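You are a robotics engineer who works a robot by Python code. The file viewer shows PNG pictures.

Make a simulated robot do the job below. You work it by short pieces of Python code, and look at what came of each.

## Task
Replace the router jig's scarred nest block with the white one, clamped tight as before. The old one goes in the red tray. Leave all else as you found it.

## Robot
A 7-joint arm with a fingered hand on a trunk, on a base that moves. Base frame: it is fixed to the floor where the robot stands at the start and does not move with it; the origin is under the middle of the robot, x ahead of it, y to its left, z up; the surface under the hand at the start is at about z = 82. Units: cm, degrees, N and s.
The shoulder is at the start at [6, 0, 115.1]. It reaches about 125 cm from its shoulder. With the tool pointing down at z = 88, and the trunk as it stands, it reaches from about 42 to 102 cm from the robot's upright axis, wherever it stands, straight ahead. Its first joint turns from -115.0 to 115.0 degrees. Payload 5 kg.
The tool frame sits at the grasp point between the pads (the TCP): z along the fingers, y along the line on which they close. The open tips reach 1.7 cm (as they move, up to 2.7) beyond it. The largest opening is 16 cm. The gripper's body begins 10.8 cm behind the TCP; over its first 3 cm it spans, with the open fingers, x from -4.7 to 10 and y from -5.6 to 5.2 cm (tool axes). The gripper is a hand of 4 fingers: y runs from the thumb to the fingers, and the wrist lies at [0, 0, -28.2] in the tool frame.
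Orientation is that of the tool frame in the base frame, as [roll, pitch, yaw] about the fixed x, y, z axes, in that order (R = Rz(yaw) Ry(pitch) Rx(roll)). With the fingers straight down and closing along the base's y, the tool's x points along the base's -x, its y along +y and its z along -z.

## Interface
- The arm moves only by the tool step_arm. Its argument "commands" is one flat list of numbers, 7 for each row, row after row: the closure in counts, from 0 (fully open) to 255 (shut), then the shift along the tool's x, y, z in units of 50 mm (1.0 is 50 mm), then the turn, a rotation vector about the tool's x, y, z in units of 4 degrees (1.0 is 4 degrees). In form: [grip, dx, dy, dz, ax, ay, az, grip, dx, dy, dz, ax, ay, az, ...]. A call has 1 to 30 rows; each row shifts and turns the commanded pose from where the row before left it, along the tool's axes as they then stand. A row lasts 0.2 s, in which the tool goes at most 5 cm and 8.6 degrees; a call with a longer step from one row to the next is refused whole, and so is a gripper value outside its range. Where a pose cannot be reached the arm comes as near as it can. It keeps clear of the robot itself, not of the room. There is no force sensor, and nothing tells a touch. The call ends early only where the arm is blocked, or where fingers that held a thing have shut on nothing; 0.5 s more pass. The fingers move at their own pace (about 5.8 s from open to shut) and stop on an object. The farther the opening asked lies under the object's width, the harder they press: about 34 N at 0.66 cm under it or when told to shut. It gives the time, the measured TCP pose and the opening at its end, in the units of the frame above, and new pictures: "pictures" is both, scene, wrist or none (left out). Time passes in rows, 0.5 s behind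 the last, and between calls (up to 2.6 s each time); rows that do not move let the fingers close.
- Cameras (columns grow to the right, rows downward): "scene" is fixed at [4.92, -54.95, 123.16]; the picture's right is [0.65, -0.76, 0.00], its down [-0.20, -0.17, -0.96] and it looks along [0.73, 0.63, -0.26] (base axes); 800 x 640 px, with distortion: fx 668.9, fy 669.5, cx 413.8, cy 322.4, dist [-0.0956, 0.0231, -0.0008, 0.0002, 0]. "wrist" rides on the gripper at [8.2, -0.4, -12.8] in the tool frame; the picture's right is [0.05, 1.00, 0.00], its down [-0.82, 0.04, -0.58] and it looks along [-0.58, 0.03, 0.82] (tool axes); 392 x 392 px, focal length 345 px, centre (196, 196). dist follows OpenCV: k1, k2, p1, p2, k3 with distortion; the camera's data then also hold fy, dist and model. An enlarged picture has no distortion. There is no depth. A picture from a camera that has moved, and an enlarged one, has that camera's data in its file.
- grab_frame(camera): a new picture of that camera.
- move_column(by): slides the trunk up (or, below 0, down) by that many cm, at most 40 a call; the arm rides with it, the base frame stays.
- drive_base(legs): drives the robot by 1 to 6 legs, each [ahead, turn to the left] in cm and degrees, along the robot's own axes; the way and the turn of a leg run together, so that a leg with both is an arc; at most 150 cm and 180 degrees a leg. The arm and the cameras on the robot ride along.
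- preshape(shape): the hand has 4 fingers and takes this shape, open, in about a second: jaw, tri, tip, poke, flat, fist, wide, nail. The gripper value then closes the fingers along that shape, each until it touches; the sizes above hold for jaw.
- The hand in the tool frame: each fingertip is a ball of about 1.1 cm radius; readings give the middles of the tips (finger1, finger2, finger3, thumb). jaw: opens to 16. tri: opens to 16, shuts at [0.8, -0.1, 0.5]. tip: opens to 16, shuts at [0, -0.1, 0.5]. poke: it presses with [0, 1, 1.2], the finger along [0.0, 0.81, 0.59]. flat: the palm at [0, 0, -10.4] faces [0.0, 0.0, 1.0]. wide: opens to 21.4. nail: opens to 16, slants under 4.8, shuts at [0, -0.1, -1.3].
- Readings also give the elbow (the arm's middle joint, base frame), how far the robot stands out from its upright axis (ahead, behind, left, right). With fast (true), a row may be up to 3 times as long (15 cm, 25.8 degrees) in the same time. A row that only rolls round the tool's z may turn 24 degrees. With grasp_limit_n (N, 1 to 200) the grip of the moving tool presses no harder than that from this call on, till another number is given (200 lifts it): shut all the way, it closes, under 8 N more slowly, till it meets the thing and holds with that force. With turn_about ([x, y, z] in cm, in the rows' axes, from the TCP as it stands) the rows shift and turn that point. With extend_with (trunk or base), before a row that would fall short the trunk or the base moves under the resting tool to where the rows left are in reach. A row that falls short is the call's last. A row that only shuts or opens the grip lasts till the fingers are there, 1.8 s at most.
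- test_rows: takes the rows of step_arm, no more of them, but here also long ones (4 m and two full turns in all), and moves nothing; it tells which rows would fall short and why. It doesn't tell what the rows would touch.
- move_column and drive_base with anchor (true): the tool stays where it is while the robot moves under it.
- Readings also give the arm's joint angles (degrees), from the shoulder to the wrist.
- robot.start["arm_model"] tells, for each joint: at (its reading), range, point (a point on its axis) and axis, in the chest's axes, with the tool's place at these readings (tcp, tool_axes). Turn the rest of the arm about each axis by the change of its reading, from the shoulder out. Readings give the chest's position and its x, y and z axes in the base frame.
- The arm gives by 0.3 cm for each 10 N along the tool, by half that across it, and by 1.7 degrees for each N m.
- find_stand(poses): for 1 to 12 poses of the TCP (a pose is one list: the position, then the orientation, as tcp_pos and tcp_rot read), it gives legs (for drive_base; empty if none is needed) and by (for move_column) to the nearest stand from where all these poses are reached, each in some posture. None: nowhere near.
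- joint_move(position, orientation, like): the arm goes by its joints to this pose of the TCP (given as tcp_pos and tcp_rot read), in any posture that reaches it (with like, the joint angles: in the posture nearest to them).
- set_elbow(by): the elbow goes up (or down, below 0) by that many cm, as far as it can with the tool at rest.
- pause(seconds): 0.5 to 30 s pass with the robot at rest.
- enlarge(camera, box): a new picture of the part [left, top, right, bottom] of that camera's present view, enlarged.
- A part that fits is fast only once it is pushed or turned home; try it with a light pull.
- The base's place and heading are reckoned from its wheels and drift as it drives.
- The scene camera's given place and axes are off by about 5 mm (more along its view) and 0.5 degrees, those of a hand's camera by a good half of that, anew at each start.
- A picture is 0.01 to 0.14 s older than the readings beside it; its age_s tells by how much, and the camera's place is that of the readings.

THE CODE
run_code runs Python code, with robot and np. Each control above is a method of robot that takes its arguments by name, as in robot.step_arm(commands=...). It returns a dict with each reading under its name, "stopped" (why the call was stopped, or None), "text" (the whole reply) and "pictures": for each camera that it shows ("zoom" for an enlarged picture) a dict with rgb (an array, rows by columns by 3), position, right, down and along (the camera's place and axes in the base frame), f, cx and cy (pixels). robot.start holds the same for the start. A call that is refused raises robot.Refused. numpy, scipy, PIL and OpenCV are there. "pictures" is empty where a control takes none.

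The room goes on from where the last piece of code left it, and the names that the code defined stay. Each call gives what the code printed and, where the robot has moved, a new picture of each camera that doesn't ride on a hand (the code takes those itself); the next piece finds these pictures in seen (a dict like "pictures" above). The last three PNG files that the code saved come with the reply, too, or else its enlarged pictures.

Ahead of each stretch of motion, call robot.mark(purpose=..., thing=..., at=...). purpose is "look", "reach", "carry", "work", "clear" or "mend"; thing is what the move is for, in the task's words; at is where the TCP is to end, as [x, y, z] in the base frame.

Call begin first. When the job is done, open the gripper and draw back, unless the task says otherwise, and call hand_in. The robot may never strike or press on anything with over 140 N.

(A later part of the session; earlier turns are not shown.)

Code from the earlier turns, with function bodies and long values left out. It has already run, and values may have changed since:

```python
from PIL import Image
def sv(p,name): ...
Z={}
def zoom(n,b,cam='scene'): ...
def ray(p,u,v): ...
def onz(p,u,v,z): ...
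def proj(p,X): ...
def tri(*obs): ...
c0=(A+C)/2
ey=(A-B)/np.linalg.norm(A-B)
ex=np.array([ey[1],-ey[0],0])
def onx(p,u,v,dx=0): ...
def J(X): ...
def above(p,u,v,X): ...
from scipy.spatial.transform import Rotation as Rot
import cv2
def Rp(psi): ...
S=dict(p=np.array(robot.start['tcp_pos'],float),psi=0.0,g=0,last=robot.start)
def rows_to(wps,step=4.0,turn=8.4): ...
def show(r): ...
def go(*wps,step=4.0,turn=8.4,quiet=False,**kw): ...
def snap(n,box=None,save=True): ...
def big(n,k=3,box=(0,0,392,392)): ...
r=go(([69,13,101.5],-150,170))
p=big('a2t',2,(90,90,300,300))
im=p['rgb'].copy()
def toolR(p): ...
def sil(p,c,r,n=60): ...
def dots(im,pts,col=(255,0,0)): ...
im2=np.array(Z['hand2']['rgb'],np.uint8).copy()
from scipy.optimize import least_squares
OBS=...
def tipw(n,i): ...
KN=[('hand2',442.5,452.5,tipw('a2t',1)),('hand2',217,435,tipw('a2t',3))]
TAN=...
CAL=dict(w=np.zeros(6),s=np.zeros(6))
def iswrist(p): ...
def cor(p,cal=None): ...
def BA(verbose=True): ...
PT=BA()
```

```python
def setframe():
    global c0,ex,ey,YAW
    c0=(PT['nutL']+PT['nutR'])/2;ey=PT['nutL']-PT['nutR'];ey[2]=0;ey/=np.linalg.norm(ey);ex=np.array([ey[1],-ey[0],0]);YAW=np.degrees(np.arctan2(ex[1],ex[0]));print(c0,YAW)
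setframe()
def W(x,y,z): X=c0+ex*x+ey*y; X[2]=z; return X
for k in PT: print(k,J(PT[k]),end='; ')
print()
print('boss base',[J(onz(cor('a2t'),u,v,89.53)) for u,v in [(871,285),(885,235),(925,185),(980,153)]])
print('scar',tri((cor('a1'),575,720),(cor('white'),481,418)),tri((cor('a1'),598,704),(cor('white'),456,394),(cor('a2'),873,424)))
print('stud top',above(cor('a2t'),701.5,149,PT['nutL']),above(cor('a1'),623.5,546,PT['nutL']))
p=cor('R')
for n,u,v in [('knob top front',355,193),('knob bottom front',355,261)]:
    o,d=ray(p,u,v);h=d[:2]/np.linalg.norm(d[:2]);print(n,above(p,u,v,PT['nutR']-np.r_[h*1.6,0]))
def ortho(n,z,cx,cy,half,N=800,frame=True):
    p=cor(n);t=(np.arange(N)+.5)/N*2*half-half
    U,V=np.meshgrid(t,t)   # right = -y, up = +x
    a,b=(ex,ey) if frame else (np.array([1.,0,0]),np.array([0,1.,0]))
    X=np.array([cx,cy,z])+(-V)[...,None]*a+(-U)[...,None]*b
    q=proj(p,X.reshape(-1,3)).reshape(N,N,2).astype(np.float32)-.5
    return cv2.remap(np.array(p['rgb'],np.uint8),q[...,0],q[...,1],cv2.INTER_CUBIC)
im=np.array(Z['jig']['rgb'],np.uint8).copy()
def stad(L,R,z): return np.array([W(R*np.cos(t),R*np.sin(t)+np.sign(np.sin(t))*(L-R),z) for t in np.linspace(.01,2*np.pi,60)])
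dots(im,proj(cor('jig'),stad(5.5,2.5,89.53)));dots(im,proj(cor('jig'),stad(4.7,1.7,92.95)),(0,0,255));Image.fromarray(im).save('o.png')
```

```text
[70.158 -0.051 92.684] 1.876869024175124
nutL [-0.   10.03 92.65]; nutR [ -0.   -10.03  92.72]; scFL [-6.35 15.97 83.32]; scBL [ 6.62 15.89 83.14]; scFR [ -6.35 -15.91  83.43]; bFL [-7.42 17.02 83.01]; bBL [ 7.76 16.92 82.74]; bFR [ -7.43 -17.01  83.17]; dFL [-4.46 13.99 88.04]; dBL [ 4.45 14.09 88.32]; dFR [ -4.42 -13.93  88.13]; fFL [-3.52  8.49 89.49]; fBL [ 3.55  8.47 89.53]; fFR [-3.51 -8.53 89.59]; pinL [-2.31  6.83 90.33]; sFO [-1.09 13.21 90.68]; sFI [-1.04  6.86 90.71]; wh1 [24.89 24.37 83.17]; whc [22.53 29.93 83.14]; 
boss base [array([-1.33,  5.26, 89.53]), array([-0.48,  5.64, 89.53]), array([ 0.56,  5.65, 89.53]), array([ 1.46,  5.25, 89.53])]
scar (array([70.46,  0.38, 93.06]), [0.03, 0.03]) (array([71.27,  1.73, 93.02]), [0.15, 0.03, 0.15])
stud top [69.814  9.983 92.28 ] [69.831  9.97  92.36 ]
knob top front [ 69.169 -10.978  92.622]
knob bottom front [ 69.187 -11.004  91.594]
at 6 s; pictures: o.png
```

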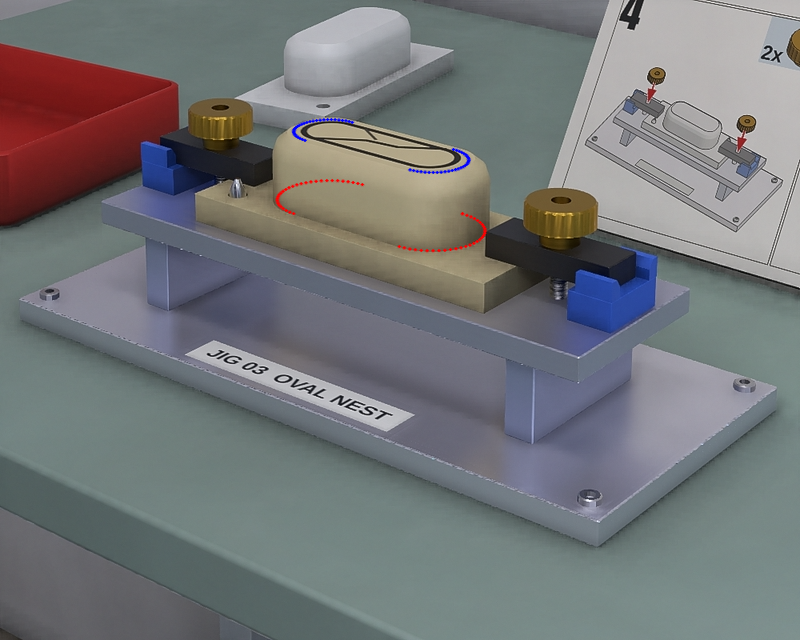

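```python
def sync(k=1.0):
    S['p']=S['p']+k*(np.array(S['last']['tcp_pos'])-S['p'])
def G(o): return int(round(255*(1-o/16)))
sync()
NL=PT['nutL'].copy()
r=go(([NL[0],NL[1],96],-150,G(4.5)),([NL[0],NL[1],92.9],None,None,1.2))
print(r['fingertips'])
big('a3',2,(90,60,300,270));zoom('L2',[315,325,425,413]);
print(onz(cor('a3'),*proj(cor('a3'),NL),92.65),proj(cor('a3'),NL))
```

```text
t 7.3 pos [69.85, 9.96, 93.04] rot [-179.8, 0.1, 30.0] err [ 0.02 -0.01  0.14] 0.0 psi -150 open 4.57 j7 62.0 tips [0.07, 3.28, 0.64] [0.01, -3.64, 0.4] stop None
[[3.0, 12.38, -1.5], [0.07, 3.28, 0.64], [-2.95, 12.39, -1.53], [0.01, -3.64, 0.4]]
[69.83   9.971 92.65 ] [501.525 554.895]
at 7 s; pictures: scene, a3.png, L2.png
```

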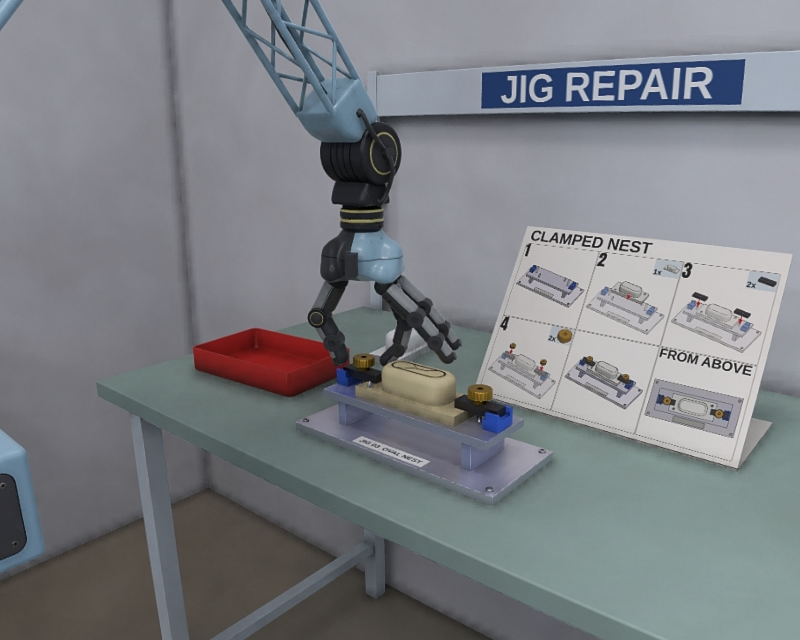

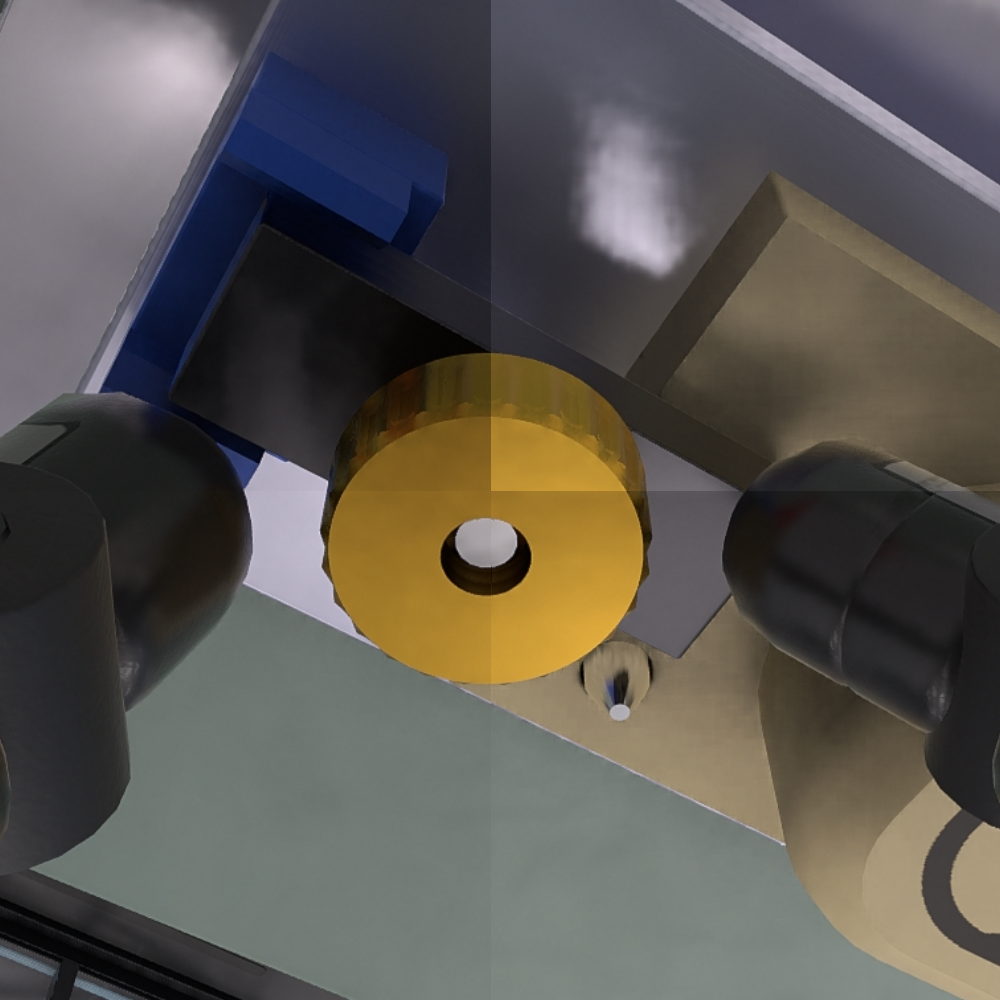

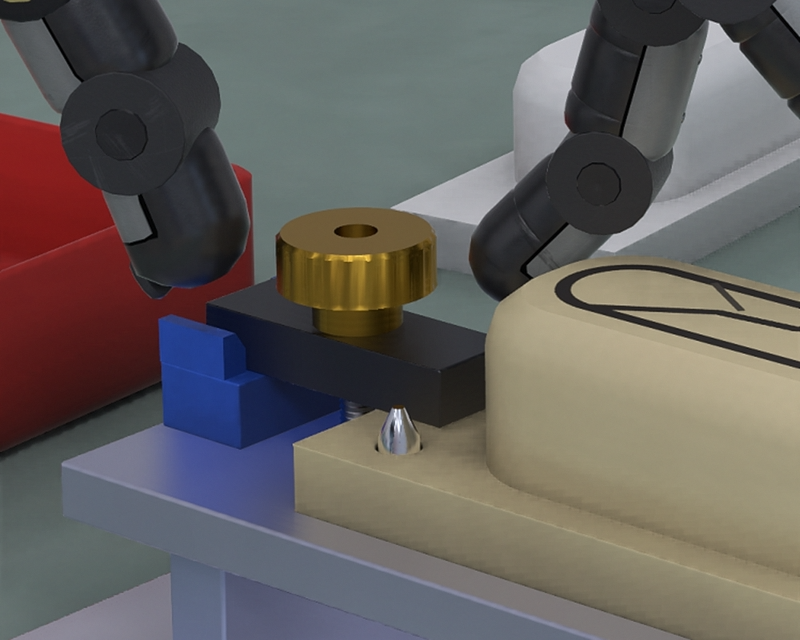

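```python
S['p']=S['p']-np.array([0.02,0.04,-0.16])
OBS['nutL'].append(('a3',486,556));OBS['pinL'].append(('a3',619,712));OBS['fBL'].append(('a3',787,218));OBS['sFO'].append(('a3',170,399));OBS['sFI'].append(('a3',679,657))
PT=BA(False);print(PT['nutL']);NL=PT['nutL'].copy()
robot.mark(purpose='work',thing='left thumb nut: unscrew',at=[NL[0],NL[1],92.85])
r=go(([NL[0],NL[1],92.83],None,G(2.45)),(None,None,None),(None,None,None),(None,None,None))
print(r['fingertips'])
snap('g1',[130,110,260,240])
r=go((None,-60,None),turn=12)
print(r['text'])
snap('g2',[130,110,260,240]);zoom('L2',[315,325,425,413]);
```

```text
{'w': array([ 0.084,  0.078, -0.278,  0.271, -0.031, -0.166]), 's': array([ 0.117, -0.249,  0.134, -0.419, -0.186, -0.221])} [0.047 0.047 0.079 0.081 0.094 0.115 0.332 0.295 0.319 0.179 0.2   0.154
 0.04  0.04  0.062]
[69.781  9.999 92.677]
t 9.2 pos [69.74, 10.07, 92.73] rot [179.6, 0.1, 30.2] err [-0.04  0.07 -0.1 ] 0.2 psi -150 open 2.92 j7 62.3 tips [-0.02, 2.3, 0.5] [0.06, -2.55, 0.27] stop None
[[3.01, 9.91, 0.26], [-0.02, 2.3, 0.5], [-2.95, 11.24, -0.61], [0.06, -2.55, 0.27]]
t 11.3 pos [69.71, 10.03, 92.75] rot [-179.9, -0.1, 120.4] err [-0.07  0.03 -0.08] 0.4 psi -60 open 2.93 j7 -11.9 tips [-0.02, 2.3, 0.5] [0.06, -2.55, 0.27] stop None
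t: 11.3
tcp_pos: [69.71, 10.03, 92.75]
tcp_rot: [-179.9, -0.1, 120.4]
opening: 2.93
shape: tip
fingertips: [[3.0, 9.4, 0.46], [-0.02, 2.3, 0.5], [-3.04, 9.5, 0.5], [0.06, -2.55, 0.27]]
joint angles: [1.2, 35.2, 13.0, 106.0, -11.6, 40.2, -11.9]
elbow: [38.15, 0.38, 153.5]
joints allow a turn about the tool's z of: [240.0, -200.0]
trunk travel left (down, up): [-50.6, 48.4]
robot x, y, heading: [0.05, -0.12, 0.0]
stands out: [81.1, 31.0, 35.0, 35.0]
chest position: [-0.03, 0.07, 115.08]
chest axes: [[1.0, 0.0, -0.0002], [0.0, 1.0, -0.0002], [0.0002, 0.0002, 1.0]]
at 11 s; pictures: scene, g1.png, g2.png, L2.png
```

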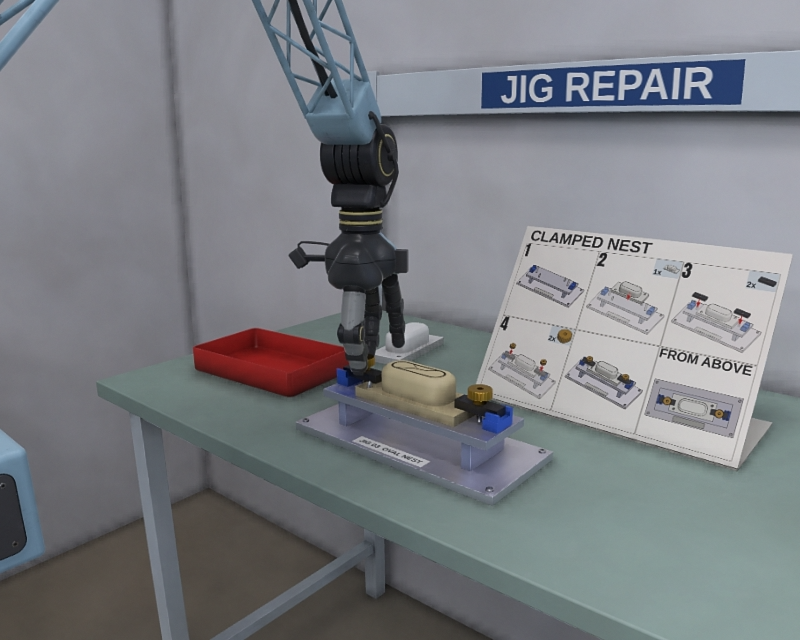

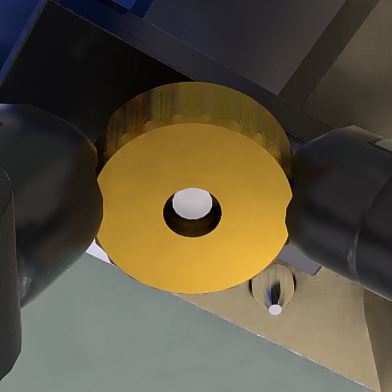

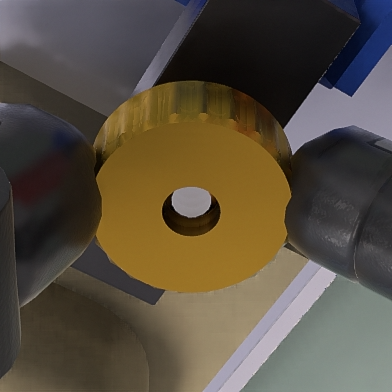

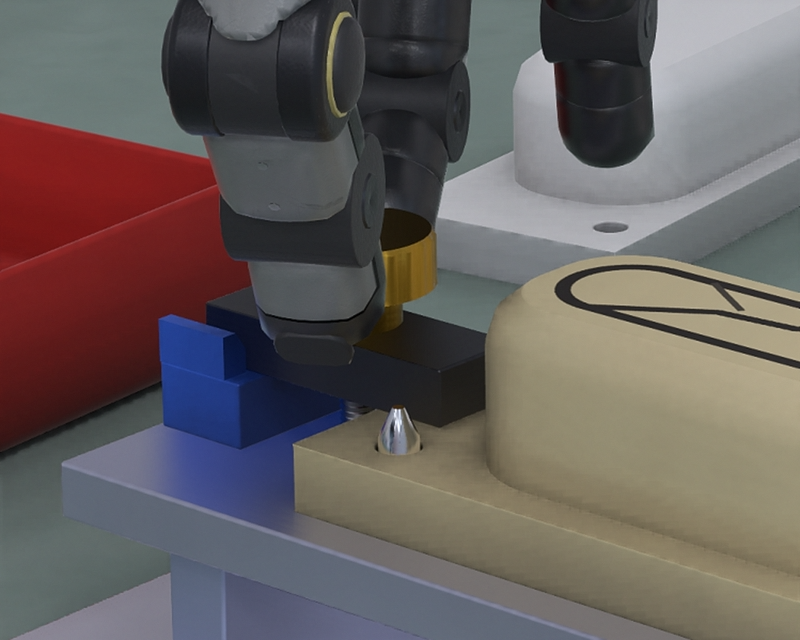

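```python
r=go((None,125,None),turn=22)
print(r['text'])
snap('g3',[130,110,260,240]);zoom('L3',[320,340,410,412]);
```

```text
t 13.5 pos [69.79, 9.94, 92.81] rot [179.7, -0.3, -54.8] err [ 0.01 -0.06 -0.02] 0.2 psi 125 open 2.85 j7 -166.3 tips [-0.02, 2.3, 0.5] [0.06, -2.55, 0.27] stop None
t: 13.5
tcp_pos: [69.79, 9.94, 92.81]
tcp_rot: [179.7, -0.3, -54.8]
opening: 2.85
shape: tip
fingertips: [[3.04, 9.48, 0.4], [-0.02, 2.3, 0.5], [-3.04, 9.5, 0.5], [0.06, -2.55, 0.27]]
joint angles: [30.4, 48.9, 55.4, 105.9, -50.6, 53.9, -166.3]
elbow: [41.66, -16.66, 146.15]
joints allow a turn about the tool's z of: [360.0, -20.0]
trunk travel left (down, up): [-50.6, 48.4]
robot x, y, heading: [0.05, -0.12, 0.0]
stands out: [77.2, 31.0, 35.0, 35.0]
chest position: [-0.04, 0.06, 115.13]
chest axes: [[1.0, 0.0001, -0.0001], [-0.0001, 1.0, -0.0002], [0.0001, 0.0002, 1.0]]
at 13 s; pictures: scene, g3.png, L3.png
```

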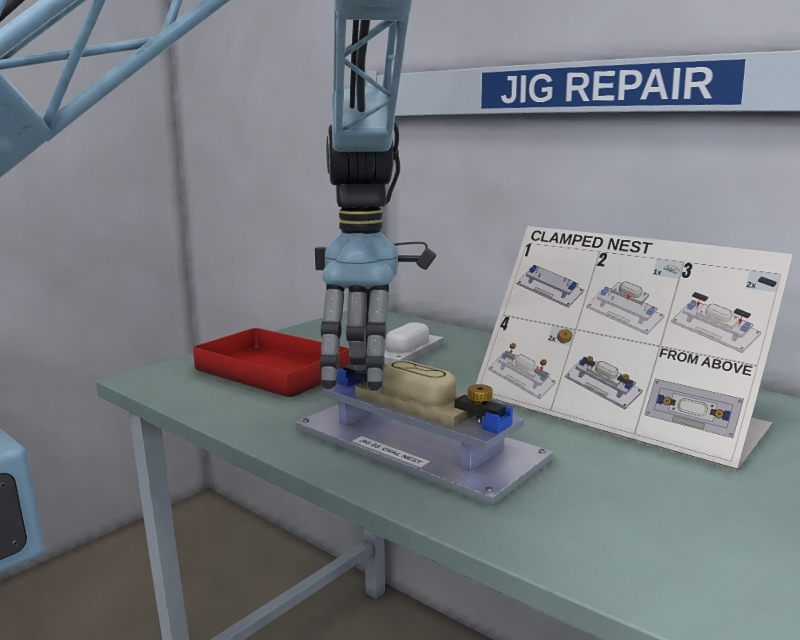

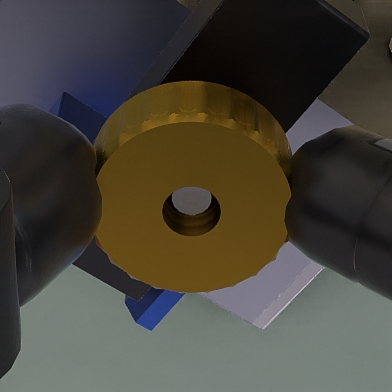

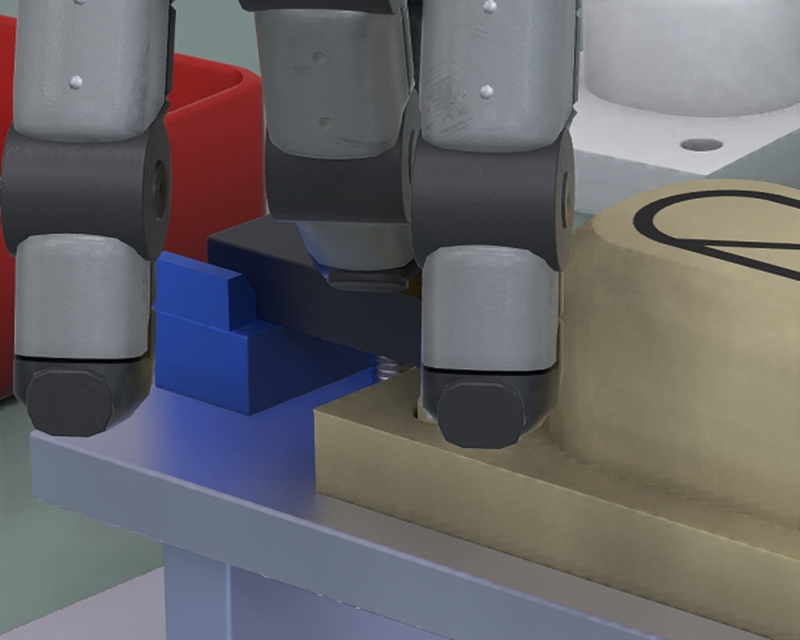

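```python
def hole_v(p,u0,v0,tpl,dv=(-140,20)):
    g=np.array(p['rgb'],np.float32);h,w=tpl.shape[:2]
    y0=max(0,int(v0+dv[0]-h//2));x0=int(u0-25-w//2)
    sub=g[y0:int(v0+dv[1]+h//2),x0:int(u0+25+w//2)]
    m=cv2.matchTemplate(sub,tpl,cv2.TM_CCOEFF_NORMED);_,q,_,(x,y)=cv2.minMaxLoc(m)
    dy=0
    if 0<y<m.shape[0]-1: dy=0.5*(m[y-1,x]-m[y+1,x])/(m[y-1,x]-2*m[y,x]+m[y+1,x])
    return x0+x+w//2,y0+y+dy+h//2,q
BOX=dict(L=[320,340,410,412],R=[440,372,530,444]);UV=dict(L=(390,149),R=(355,146))
TPL={k:np.array(Z[k]['rgb'],np.float32)[UV[k][1]-15:UV[k][1]+15,UV[k][0]-40:UV[k][0]+40] for k in 'LR'}
def rise(k):
    p=zoom('m'+k,BOX[k]);u,v,q=hole_v(p,*UV[k],TPL[k]);X=PT['nut'+k]
    return round(float(above(cor(p),u,v,X)[2]-above(cor(k),*UV[k],X)[2]),3),int(u-UV[k][0]),round(q,2)
r=go(([NL[0],NL[1],92.83],None,G(3.9)),([NL[0],NL[1],93.2],None,None),(None,-135,None,None,23.5),([NL[0],NL[1],92.85],None,None),(None,None,G(2.45)),grasp_limit_n=12)
print(r['fingertips'],r['joint angles']);print(rise('L'));snap('g1',[130,110,260,240]);
```

```text
t 19.0 pos [69.75, 9.92, 92.77] rot [-179.8, 0.0, 45.1] err [-0.03 -0.08 -0.08] 0.1 psi -135 open 2.91 j7 49.8 tips [-0.05, 2.39, 0.62] [0.0, -2.7, 0.31] stop None
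[[2.98, 11.25, -0.46], [-0.05, 2.39, 0.62], [-3.04, 11.32, -0.58], [0.0, -2.7, 0.31]] [-12.9, 34.6, -5.2, 105.9, 4.8, 39.8, 49.8]
(0.096, 0, 0.98)
at 19 s; pictures: scene, mL.png, g1.png
```

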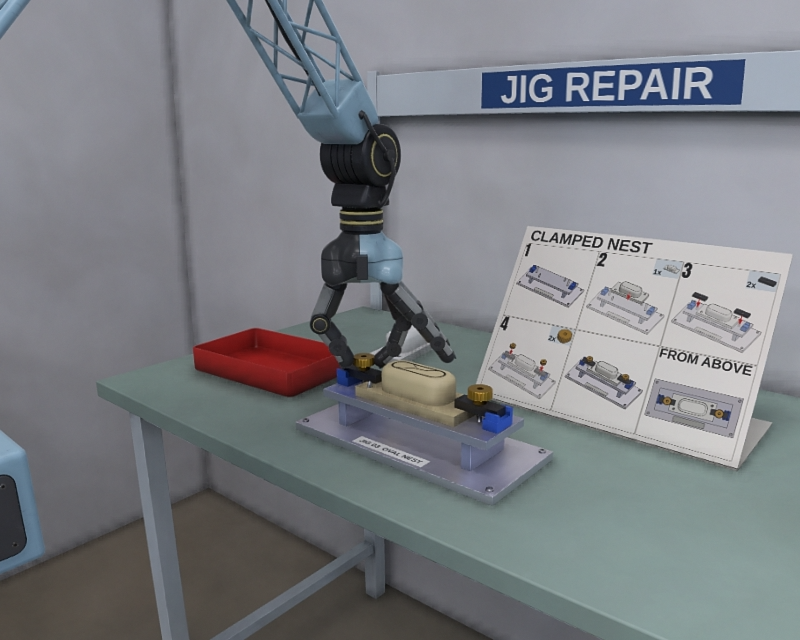

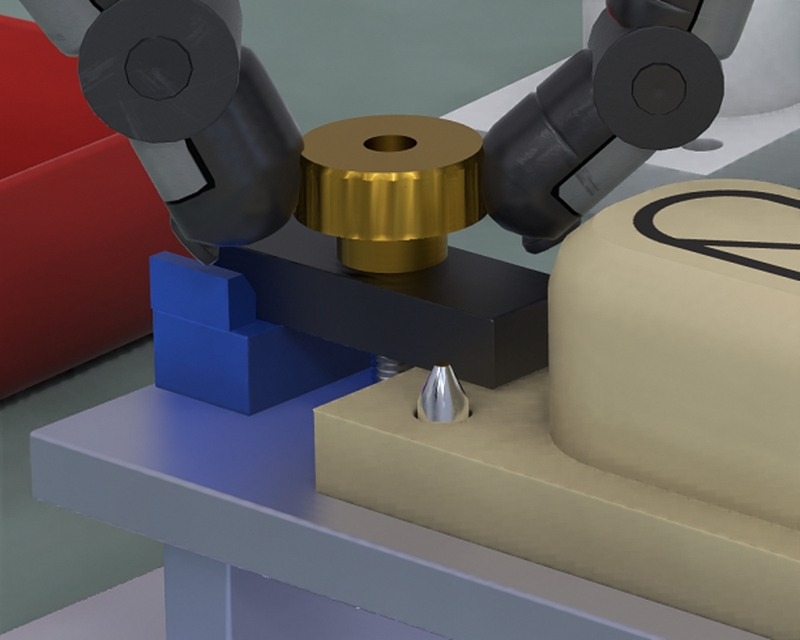

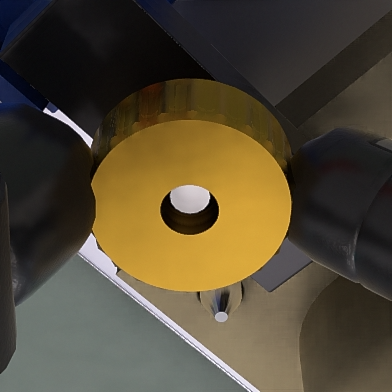

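```python
SEC=dict(L=(-135,128))
H=dict(L=0.096,R=0.0)
def zgrip(k,h): return PT['nut'+k][2]+max(0.15,h+0.0)
def unscrew_cycle(k):
    N=PT['nut'+k];a,b=SEC[k];h=H[k]+0.125*(b-S['psi'])/360;z=zgrip(k,h)
    w=[(None,b,None,None,23.95),(None,None,G(3.8))]
    if z<N[2]+0.45: w+=[([N[0],N[1],N[2]+0.5],None,None)]
    w+=[(None,a,None,None,23.95),([N[0],N[1],z],None,None),(None,None,G(2.45))]
    r=go(*w,quiet=True);m=rise(k)
    print(r['t'],'expected',round(h,3),'measured',m,r['tcp_pos'],r['opening'],r['joint angles'][6])
    ok=m[2]>0.8 and abs(m[0]-h)<0.03 and abs(m[1])<3
    if m[2]>0.8:H[k]=m[0]
    return ok
for i in range(6):
    if not unscrew_cycle('L'): break
snap('g1',[130,110,260,240]);
```

```text
27.1 expected 0.187 measured (0.187, 0, 0.98) [69.75, 9.98, 92.83] 2.72 49.9
35.0 expected 0.278 measured (0.278, 0, 0.97) [69.77, 9.94, 93.01] 2.9 50.6
43.1 expected 0.369 measured (0.369, 0, 0.95) [69.68, 9.93, 92.99] 2.97 50.7
51.0 expected 0.46 measured (0.46, 0, 0.95) [69.7, 10.03, 93.09] 2.91 50.4
58.8 expected 0.551 measured (0.536, 3, 0.95) [69.72, 9.93, 93.18] 2.83 51.6
at 59 s; pictures: scene, mL.png, g1.png
```

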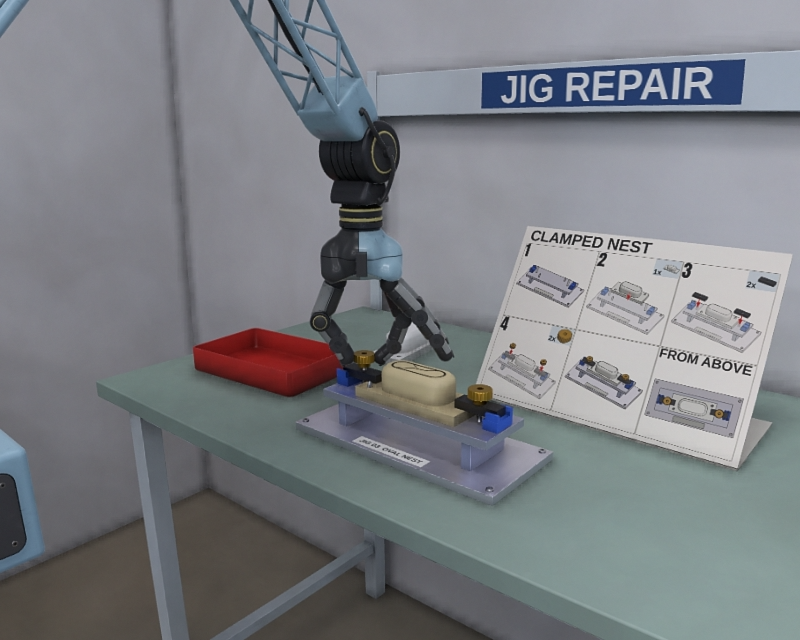

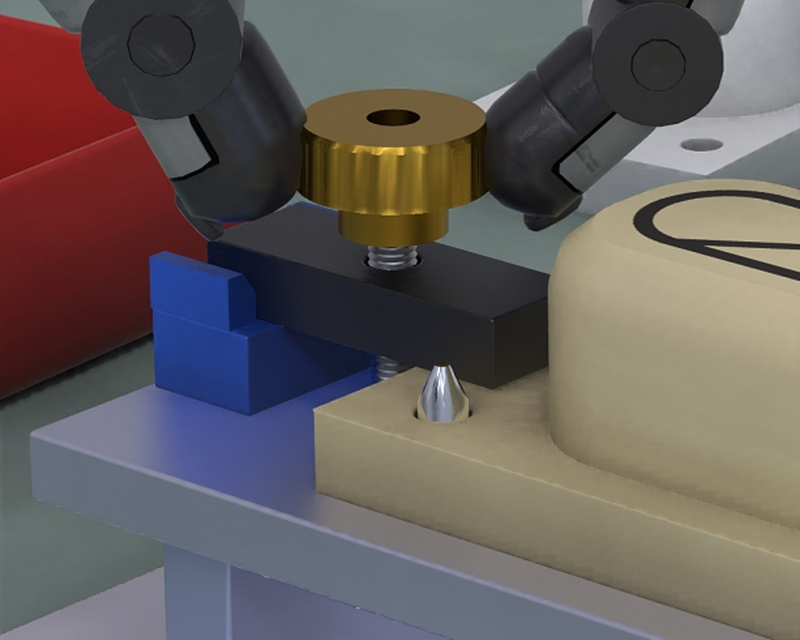

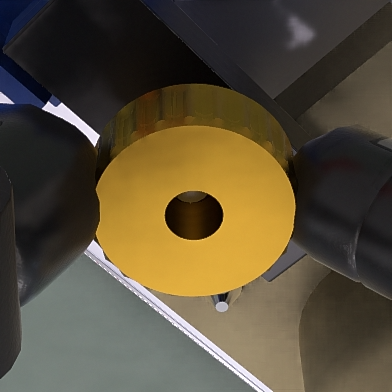

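```python
r=go((S['p']+[0,0,0.3],-120,None))
print(rise('L'));snap('g1',[130,110,260,240]);
```

```text
t 59.6 pos [69.63, 10.01, 93.56] rot [179.9, -0.1, 60.1] err [-0.15  0.01  0.03] 0.1 psi -120 open 2.77 j7 39.1 tips [0.01, 2.41, 0.59] [0.03, -2.46, 0.39] stop None
(0.833, 4, 0.95)
at 60 s; pictures: scene, mL.png, g1.png
```

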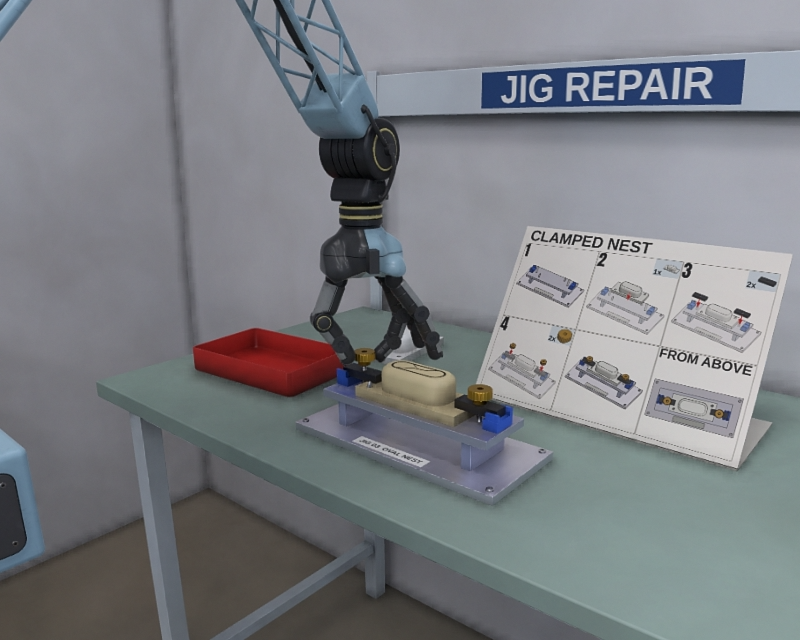

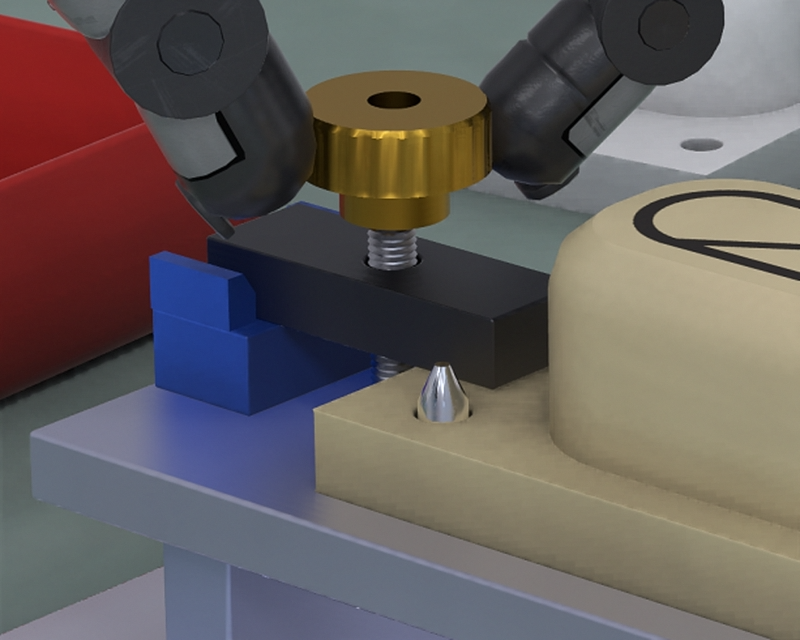

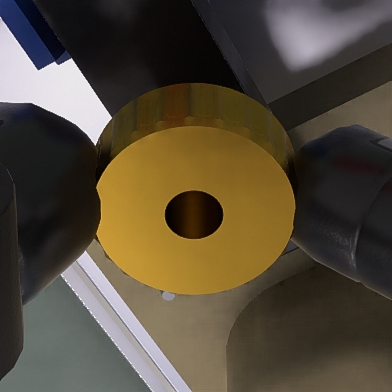

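```python
def flow(pts,g=None,step=4.0,turn=8.2,rad=3.0):
    """rounded path through [x,y,z,psi] points -> waypoints, one row each"""
    P=[np.r_[S['p'],S['psi']]]+[np.array(q,float) for q in pts] if not isinstance(pts,tuple) else [np.array(q,float) for q in pts]
    Q=[P[0]]
    for a,b,c in zip(P,P[1:],P[2:]):
        la=np.linalg.norm((a-b)[:3]);lc=np.linalg.norm((c-b)[:3])
        u=b+(a-b)*min(.5,rad/la);v=b+(c-b)*min(.5,rad/lc)
        Q+=[(1-t)**2*u+2*t*(1-t)*b+t*t*v for t in np.linspace(0,1,9)]
    Q=np.array(Q+[P[-1]]);d=np.diff(Q,axis=0)
    s=np.r_[0,np.cumsum(np.maximum(np.linalg.norm(d[:,:3],axis=1)/step,abs(d[:,3])/turn)+1e-9)]
    n=int(np.ceil(s[-1]));T=np.linspace(0,s[-1],n+1)[1:]
    R=np.array([np.interp(T,s,Q[:,i]) for i in range(4)]).T
    return [(q[:3],q[3],g,4.9) for q in R]
REST=dict(nutL=np.array([57.5,6.0]))
robot.mark(purpose='carry',thing='left thumb nut to the table',at=[57.5,6,83.95])
p=S['p'].copy()
r=go(([p[0],p[1],95.0],None,None,0.8),*flow(([p[0],p[1],95,-120],[p[0],p[1],97,-125],[57.5,6,97,-185],[57.5,6,85,-225])),([57.5,6,83.95],None,None,0.55))
print(r['fingertips'])
q=proj(cor('all'),[57.5,6,84]);print(q)
zoom('t1',[q[0]-55,q[1]-44,q[0]+55,q[1]+44]);snap('g1',[130,110,260,240]);
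```

```text
t: 62.4
tcp_pos: [57.62, 6.1, 94.97]
tcp_rot: [180.0, 0.0, -11.9]
opening: 2.36
shape: tip
fingertips: [[3.04, 12.06, -0.96], [-0.02, 2.22, 0.6], [-2.98, 11.93, -1.1], [0.04, -2.42, 0.39]]
joint angles: [-21.6, 23.7, -17.5, 124.3, 12.7, 33.6, 96.9]
elbow: [28.53, 7.16, 159.24]
joints allow a turn about the tool's z of: [120.0, -340.0]
trunk travel left (down, up): [-50.6, 48.4]
robot x, y, heading: [0.05, -0.12, 0.0]
stands out: [68.3, 31.0, 35.0, 35.0]
chest position: [0.01, -0.03, 115.01]
chest axes: [[1.0, 0.0, -0.0001], [0.0, 1.0, -0.0002], [0.0001, 0.0002, 1.0]]
stopped in row 11: the held thing left the tool; the commanded pose is now the measured one
Traceback (most recent call last):
  File "code19", line 17, in <module>
    r=go(([p[0],p[1],95.0],None,None,0.8),*flow(([p[0],p[1],95,-120],[p[0],p[1],97,-125],[57.5,6,97,-185],[57.5,6,85,-225])),([57.5,6,83.95],None,None,0.55))
  File "code8", line 28, in go
    print(r['text']); S.update(p=p,psi=psi,g=g); raise RuntimeError('stopped')
                                                 ^^^^^^^^^^^^^^^^^^^^^^^^^^^^^
RuntimeError: stopped
at 62 s; pictures: scene
```

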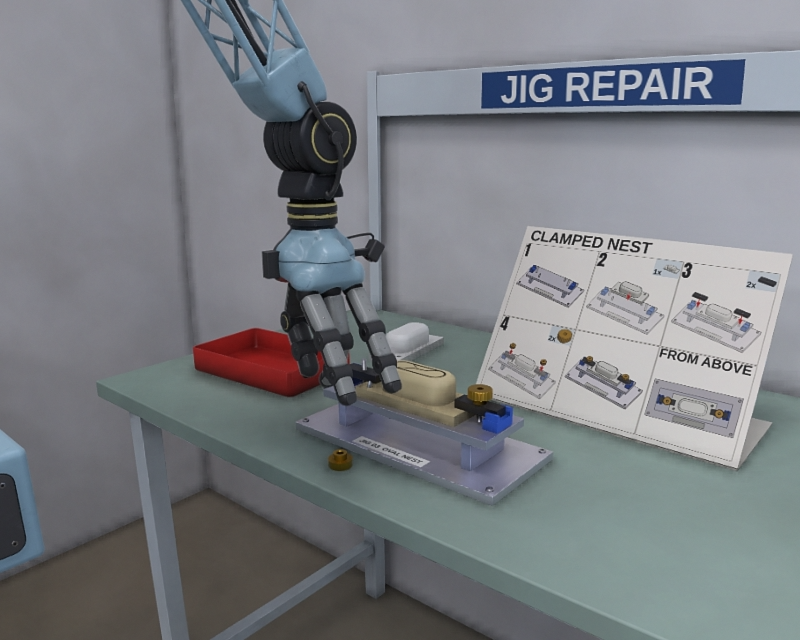

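```python
def resync():
    r=S['last'];S['p']=np.array(r['tcp_pos'],float);S['R']=Rot.from_euler('xyz',r['tcp_rot'],degrees=True).as_matrix()
resync();S['psi']=-191.9
zoom('t1',[300,425,380,489]);zoom('L3',[300,330,430,434]);big('b1');
```

```text
at 62 s; pictures: t1.png, L3.png, b1.png
```

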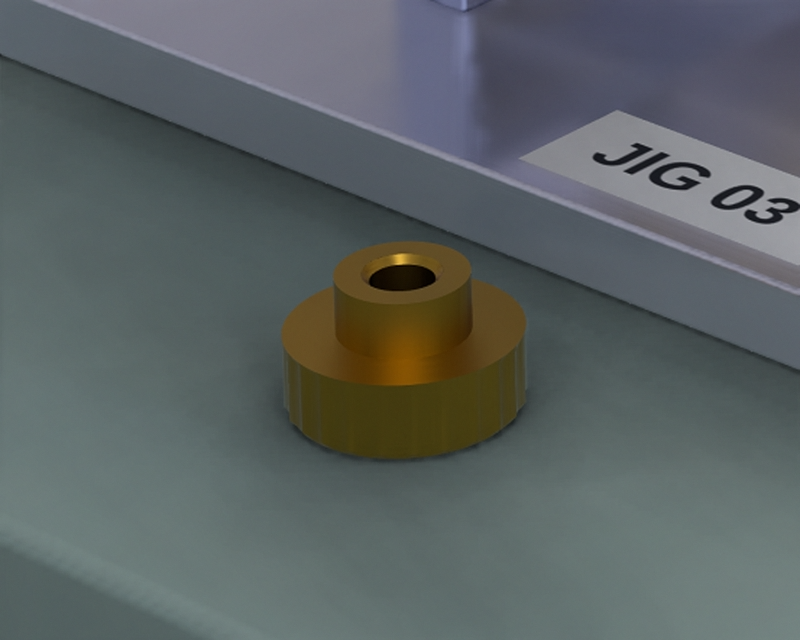

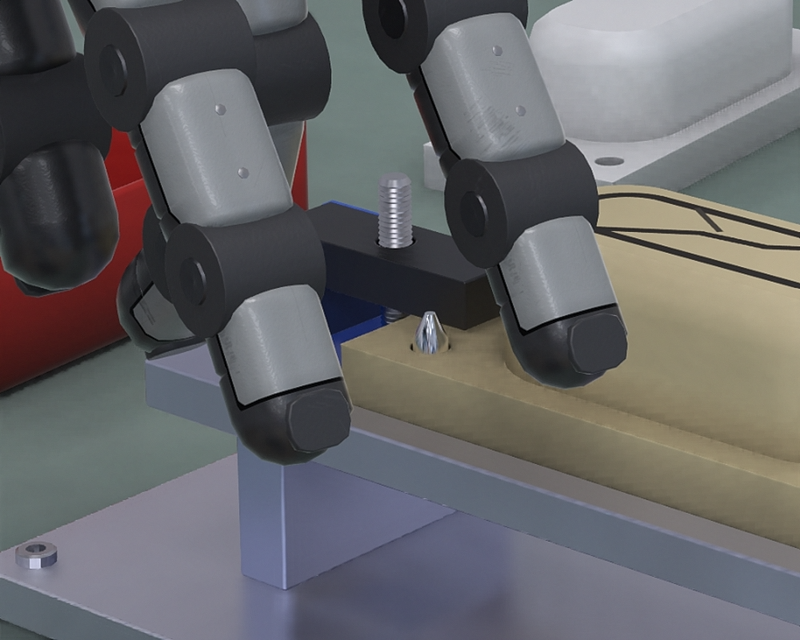

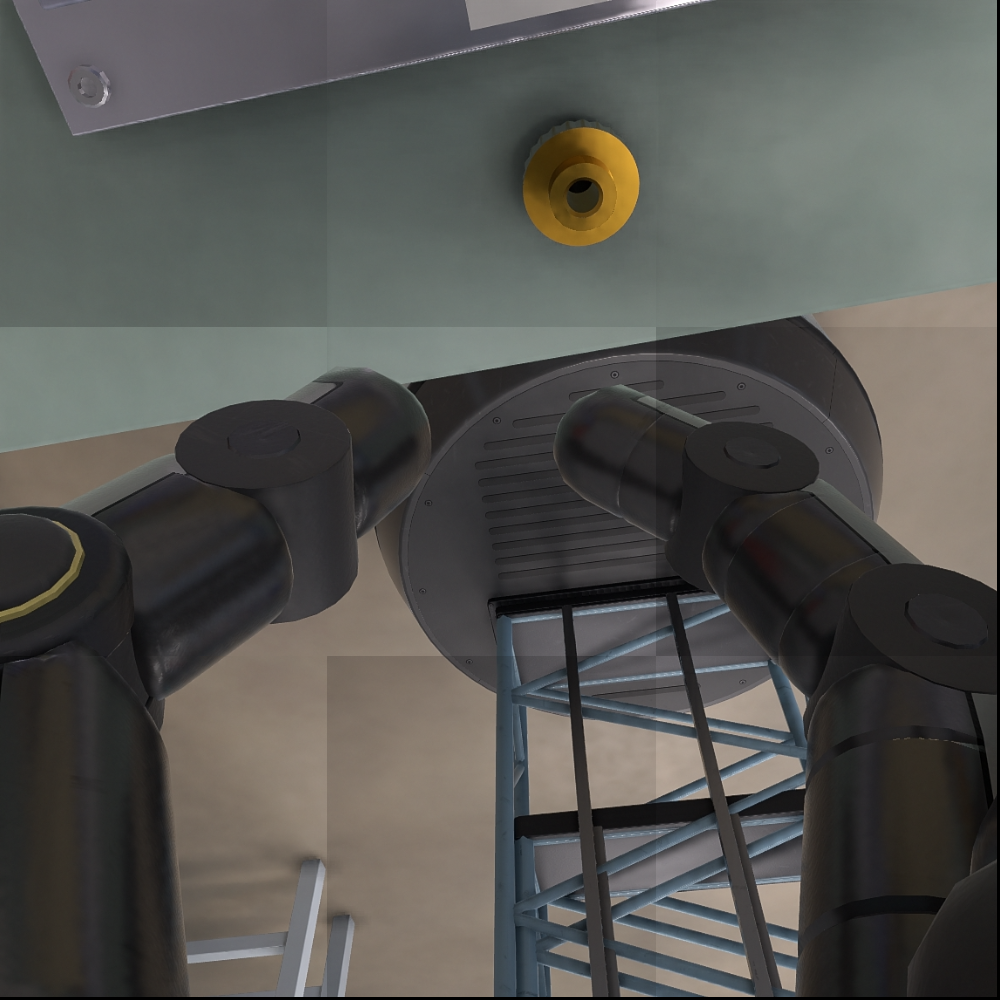

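```python
print('fallen nut',tri((cor('t1'),403,272),(cor('b1'),583,196)))
setframe();NR=PT['nutR'].copy();print(NR)
robot.mark(purpose='reach',thing='right thumb nut of the jig',at=[NR[0],NR[1],92.85])
r=go(*flow([[62,0,98.5,-230],[NR[0],NR[1],98,-295],[NR[0],NR[1],95.5,-305]],G(4.4)))
print(r['text'])
p=big('a4',2,(70,0,330,260));print(proj(cor(p),NR))
```

```text
fallen nut (array([58.67,  3.54, 83.82]), [0.01, 0.01])
[70.103  0.01  92.701] 1.8452139675411743
[70.425 -9.978 92.725]
t 66.3 pos [70.39, -10.12, 95.36] rot [180.0, 0.0, -125.0] err [-0.03 -0.14 -0.14] 0.0 psi -305.0 open 4.39 j7 169.8 tips [0.02, 3.16, 0.63] [-0.06, -3.45, 0.33] stop None
t: 66.3
tcp_pos: [70.39, -10.12, 95.36]
tcp_rot: [180.0, 0.0, -125.0]
opening: 4.39
shape: tip
fingertips: [[2.98, 12.53, -1.46], [0.02, 3.16, 0.63], [-2.98, 12.35, -1.58], [-0.06, -3.45, 0.33]]
joint angles: [-29.6, 46.3, -54.2, 104.4, 46.0, 54.5, 169.8]
elbow: [40.54, 15.59, 147.61]
joints allow a turn about the tool's z of: [10.0, -360.0]
trunk travel left (down, up): [-50.6, 48.4]
robot x, y, heading: [0.05, -0.12, 0.0]
stands out: [78.3, 31.0, 35.0, 35.0]
chest position: [0.03, -0.02, 115.2]
chest axes: [[1.0, 0.0, -0.0002], [0.0, 1.0, 0.0], [0.0002, 0.0, 1.0]]
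[480.269 594.936]
at 66 s; pictures: scene, a4.png
```

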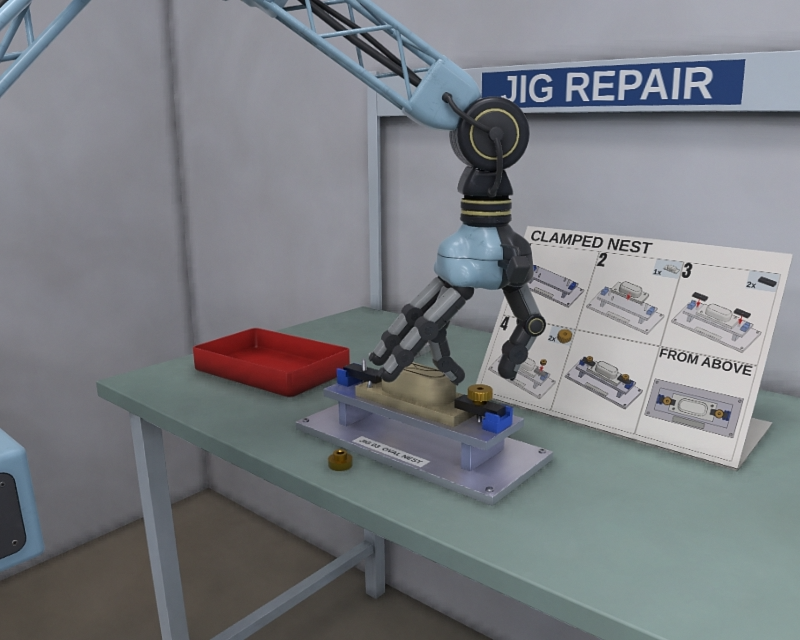

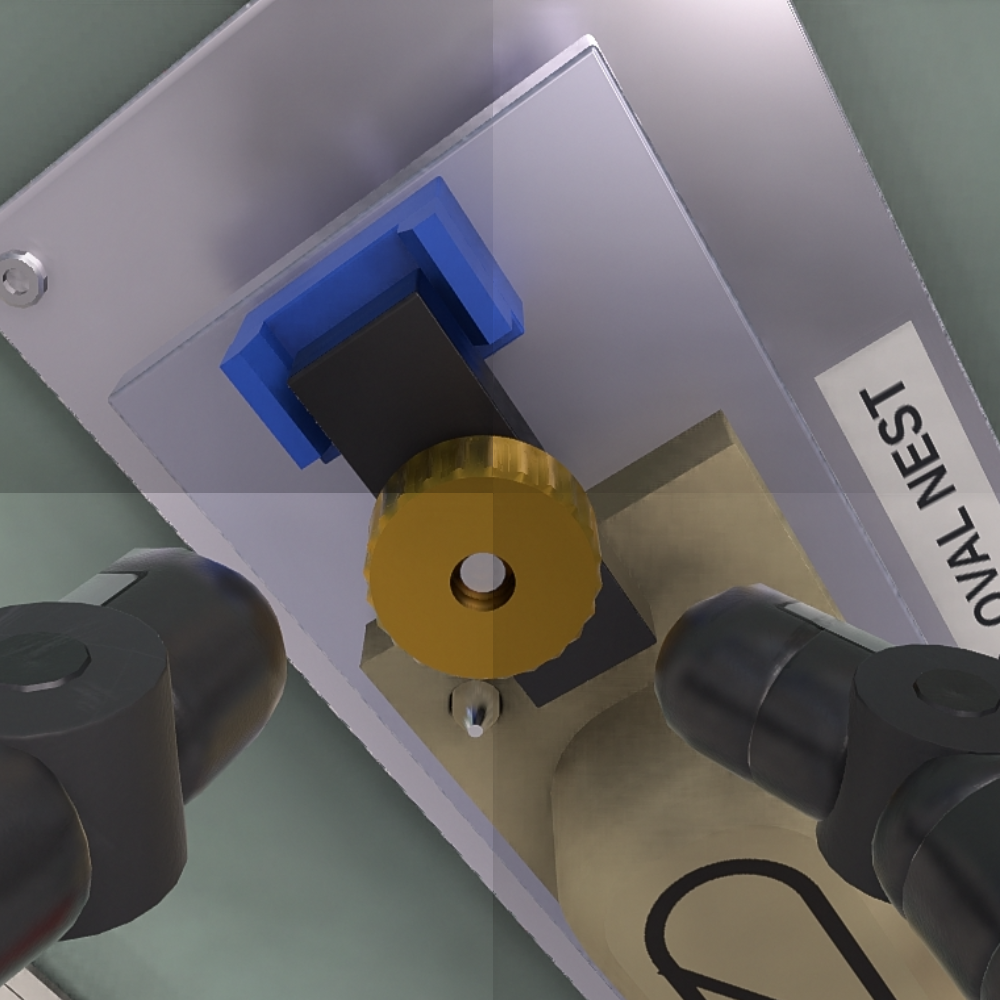

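```python
OBS['nutR'].append(('a4',482.5,581.5));OBS['dFR'].append(('a4',596,47));OBS['fFR'].append(('a4',733,444))
OBS['dBR']=[('a4',110,397),('R',742,410)];OBS['sRFO']=[('a4',417,292),('R',500,349)];OBS['sRBO']=[('a4',289,383),('R',581,301)];OBS['sRFI']=[('a4',656,640),('R',129,243)];OBS['sRBI']=[('a4',539,707),('R',214,198)]
OBS['fallen']=[('t1',403,272),('b1',583,196)];OBS['bFL'].append(('b1',74,135));OBS['scFL'].append(('b1',89,87))
PN={}
def pkey(p): return tuple(np.round(p['position'],2))
_cor0=cor
def cor(p,cal=None,pn=None):
    if isinstance(p,str): p=Z[p]
    q=_cor0(p,cal);d=(PN if pn is None else pn).get(pkey(p))
    if d is not None:
        R=Rot.from_rotvec(np.radians(d[3:])).as_matrix();t=p['tcp'] if 'tcp' in p else q['position']
        q.update(position=t+R@(q['position']-t)+d[:3],right=R@q['right'],down=R@q['down'],along=R@q['along'])
    return q
def BA(verbose=True):
    names=list(OBS);X0=[tri(*[(cor(n),u,v) for n,u,v in OBS[k]])[0] for k in names]
    keys=sorted({pkey(Z[o[0]]) for k in names for o in OBS[k] if iswrist(Z[o[0]])});n0=12+3*len(names)
    def res(x,rep=False):
        cal=dict(w=x[:6],s=x[6:12]);C={};out=list(x[:6]/np.array([.25,.25,.35,.3,.3,.3]))+list(x[6:12]/np.array([.5,.5,.8,.5,.5,.5]))
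        pn={k:x[n0+6*i:n0+6*i+6] for i,k in enumerate(keys)}
        for d in pn.values(): out+=list(d/np.array([.05,.05,.05,.1,.1,.1]))
        def cc(n):
            if n not in C:C[n]=cor(n,cal,pn)
            return C[n]
        def e(n,u,v,X):
            p=cc(n);return (proj(p,X)-[u,v])*((X-p['position'])@p['along'])/p['f']
        XX={}
        for i,k in enumerate(names):
            X=XX[k]=x[12+3*i:15+3*i];es=[e(n,u,v,X) for n,u,v in OBS[k]]
            for ee,o in zip(es,OBS[k]): out+=list(ee/(0.06 if o[0].startswith('w0') or o[0]=='a1' else 0.03))
            if rep: print(k,X.round(2),[round(float(np.linalg.norm(a)),2) for a in es])
        for grp in (['nutL','nutR'],['dFL','dBL','dFR','dBR'],['fFL','fBL','fFR'],['bFL','bBL','bFR']):
            z=np.array([XX[k][2] for k in grp]);out+=list((z-z.mean())/0.03)
        for n,u,v,X in KN: out+=list(e(n,u,v,X)/0.08)
        c0_=_cor0(Z['a2t'],cal)
        for n,u,v,X,r in TAN:
            o,d=ray(c0_,u,v);out.append((np.linalg.norm(np.cross(X-o,d))-r)/0.1)
        return np.array(out)
    s=least_squares(res,np.r_[CAL['w'],CAL['s'],np.ravel(X0),np.zeros(6*len(keys))])
    CAL.update(w=s.x[:6],s=s.x[6:12]);PN.update({k:s.x[n0+6*i:n0+6*i+6] for i,k in enumerate(keys)});res(s.x,verbose);print(CAL,s.cost)
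    return {k:s.x[12+3*i:15+3*i] for i,k in enumerate(names)}
PT=BA();setframe();NR=PT['nutR'].copy();NL=PT['nutL'].copy()
print(PN)
r=go(([NR[0],NR[1]+0.04,92.86],None,None,1.3))
snap('g1',[130,110,260,240]);zoom('R2',[425,350,535,438]);
```

```text
nutL [69.75  9.98 92.65] [0.05, 0.02, 0.01, 0.0]
nutR [ 70.33 -10.05  92.65] [0.03, 0.01, 0.01]
scFL [63.22 15.71 83.43] [0.02, 0.02, 0.03, 0.02, 0.01]
scBL [75.96 16.11 83.5 ] [0.0, 0.0]
scFR [ 64.14 -16.1   83.42] [0.03, 0.01]
bFL [62.13 16.73 83.14] [0.01, 0.02, 0.04, 0.02, 0.01]
bBL [77.03 17.17 83.14] [0.01, 0.01]
bFR [ 63.09 -17.22  83.15] [0.03, 0.01]
dFL [65.18 13.8  88.12] [0.03, 0.02, 0.01]
dBL [74.02 14.09 88.14] [0.09, 0.02]
dFR [ 65.98 -14.1   88.11] [0.06, 0.0, 0.01]
fFL [66.29  8.35 89.54] [0.06, 0.01, 0.02]
fBL [73.28  8.55 89.54] [0.01, 0.02, 0.02]
fFR [66.81 -8.64 89.54] [0.03, 0.01, 0.01]
pinL [67.53  6.72 90.35] [0.02, 0.01, 0.01, 0.0]
sFO [68.56 13.1  90.73] [0.01, 0.01, 0.01]
sFI [68.78  6.78 90.73] [0.01, 0.01, 0.01]
wh1 [93.94 24.95 83.37] [0.0, 0.0]
whc [91.42 30.41 83.37] [0.01, 0.03]
dBR [ 74.83 -13.9   88.14] [0.01, 0.02]
sRFO [ 69.35 -13.24  90.72] [0.0, 0.0]
sRBO [ 71.5  -13.16  90.73] [0.01, 0.01]
sRFI [69.16 -6.91 90.69] [0.01, 0.01]
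sRBI [71.3  -6.85 90.73] [0.01, 0.01]
fallen [58.61  3.54 83.8 ] [0.0, 0.0]
{'w': array([ 0.099,  0.048, -0.256,  0.154, -0.137,  0.019]), 's': array([ 0.197,  0.023,  0.051, -0.282, -0.219,  0.009])} 13.207027947505525
[70.04  -0.033 92.649] 1.6637793954382054
{(np.float64(42.31), np.float64(38.91), np.float64(124.44)): array([-0.018,  0.004, -0.002,  0.033,  0.017, -0.044]), (np.float64(60.19), np.float64(29.9), np.float64(119.71)): array([ 0.01 ,  0.04 , -0.037,  0.069,  0.024,  0.016]), (np.float64(65.77), np.float64(4.75), np.float64(107.66)): array([-0.025, -0.002,  0.   , -0.004,  0.021,  0.014]), (np.float64(66.05), np.float64(-17.0), np.float64(108.13)): array([ 0.001,  0.035,  0.013,  0.014, -0.006,  0.013]), (np.float64(75.91), np.float64(17.36), np.float64(114.12)): array([-0.02 ,  0.007,  0.018,  0.03 ,  0.041, -0.02 ]), (np.float64(76.69), np.float64(14.39), np.float64(105.73)): array([ 0.028, -0.055,  0.023, -0.011, -0.008,  0.005])}
t 67.3 pos [70.36, -10.15, 92.73] rot [180.0, 0.0, -125.0] err [ 0.03 -0.14 -0.13] 0.0 psi -305.0 open 4.39 j7 166.5 tips [0.02, 3.16, 0.63] [-0.06, -3.45, 0.33] stop None
at 67 s; pictures: scene, g1.png, R2.png
```

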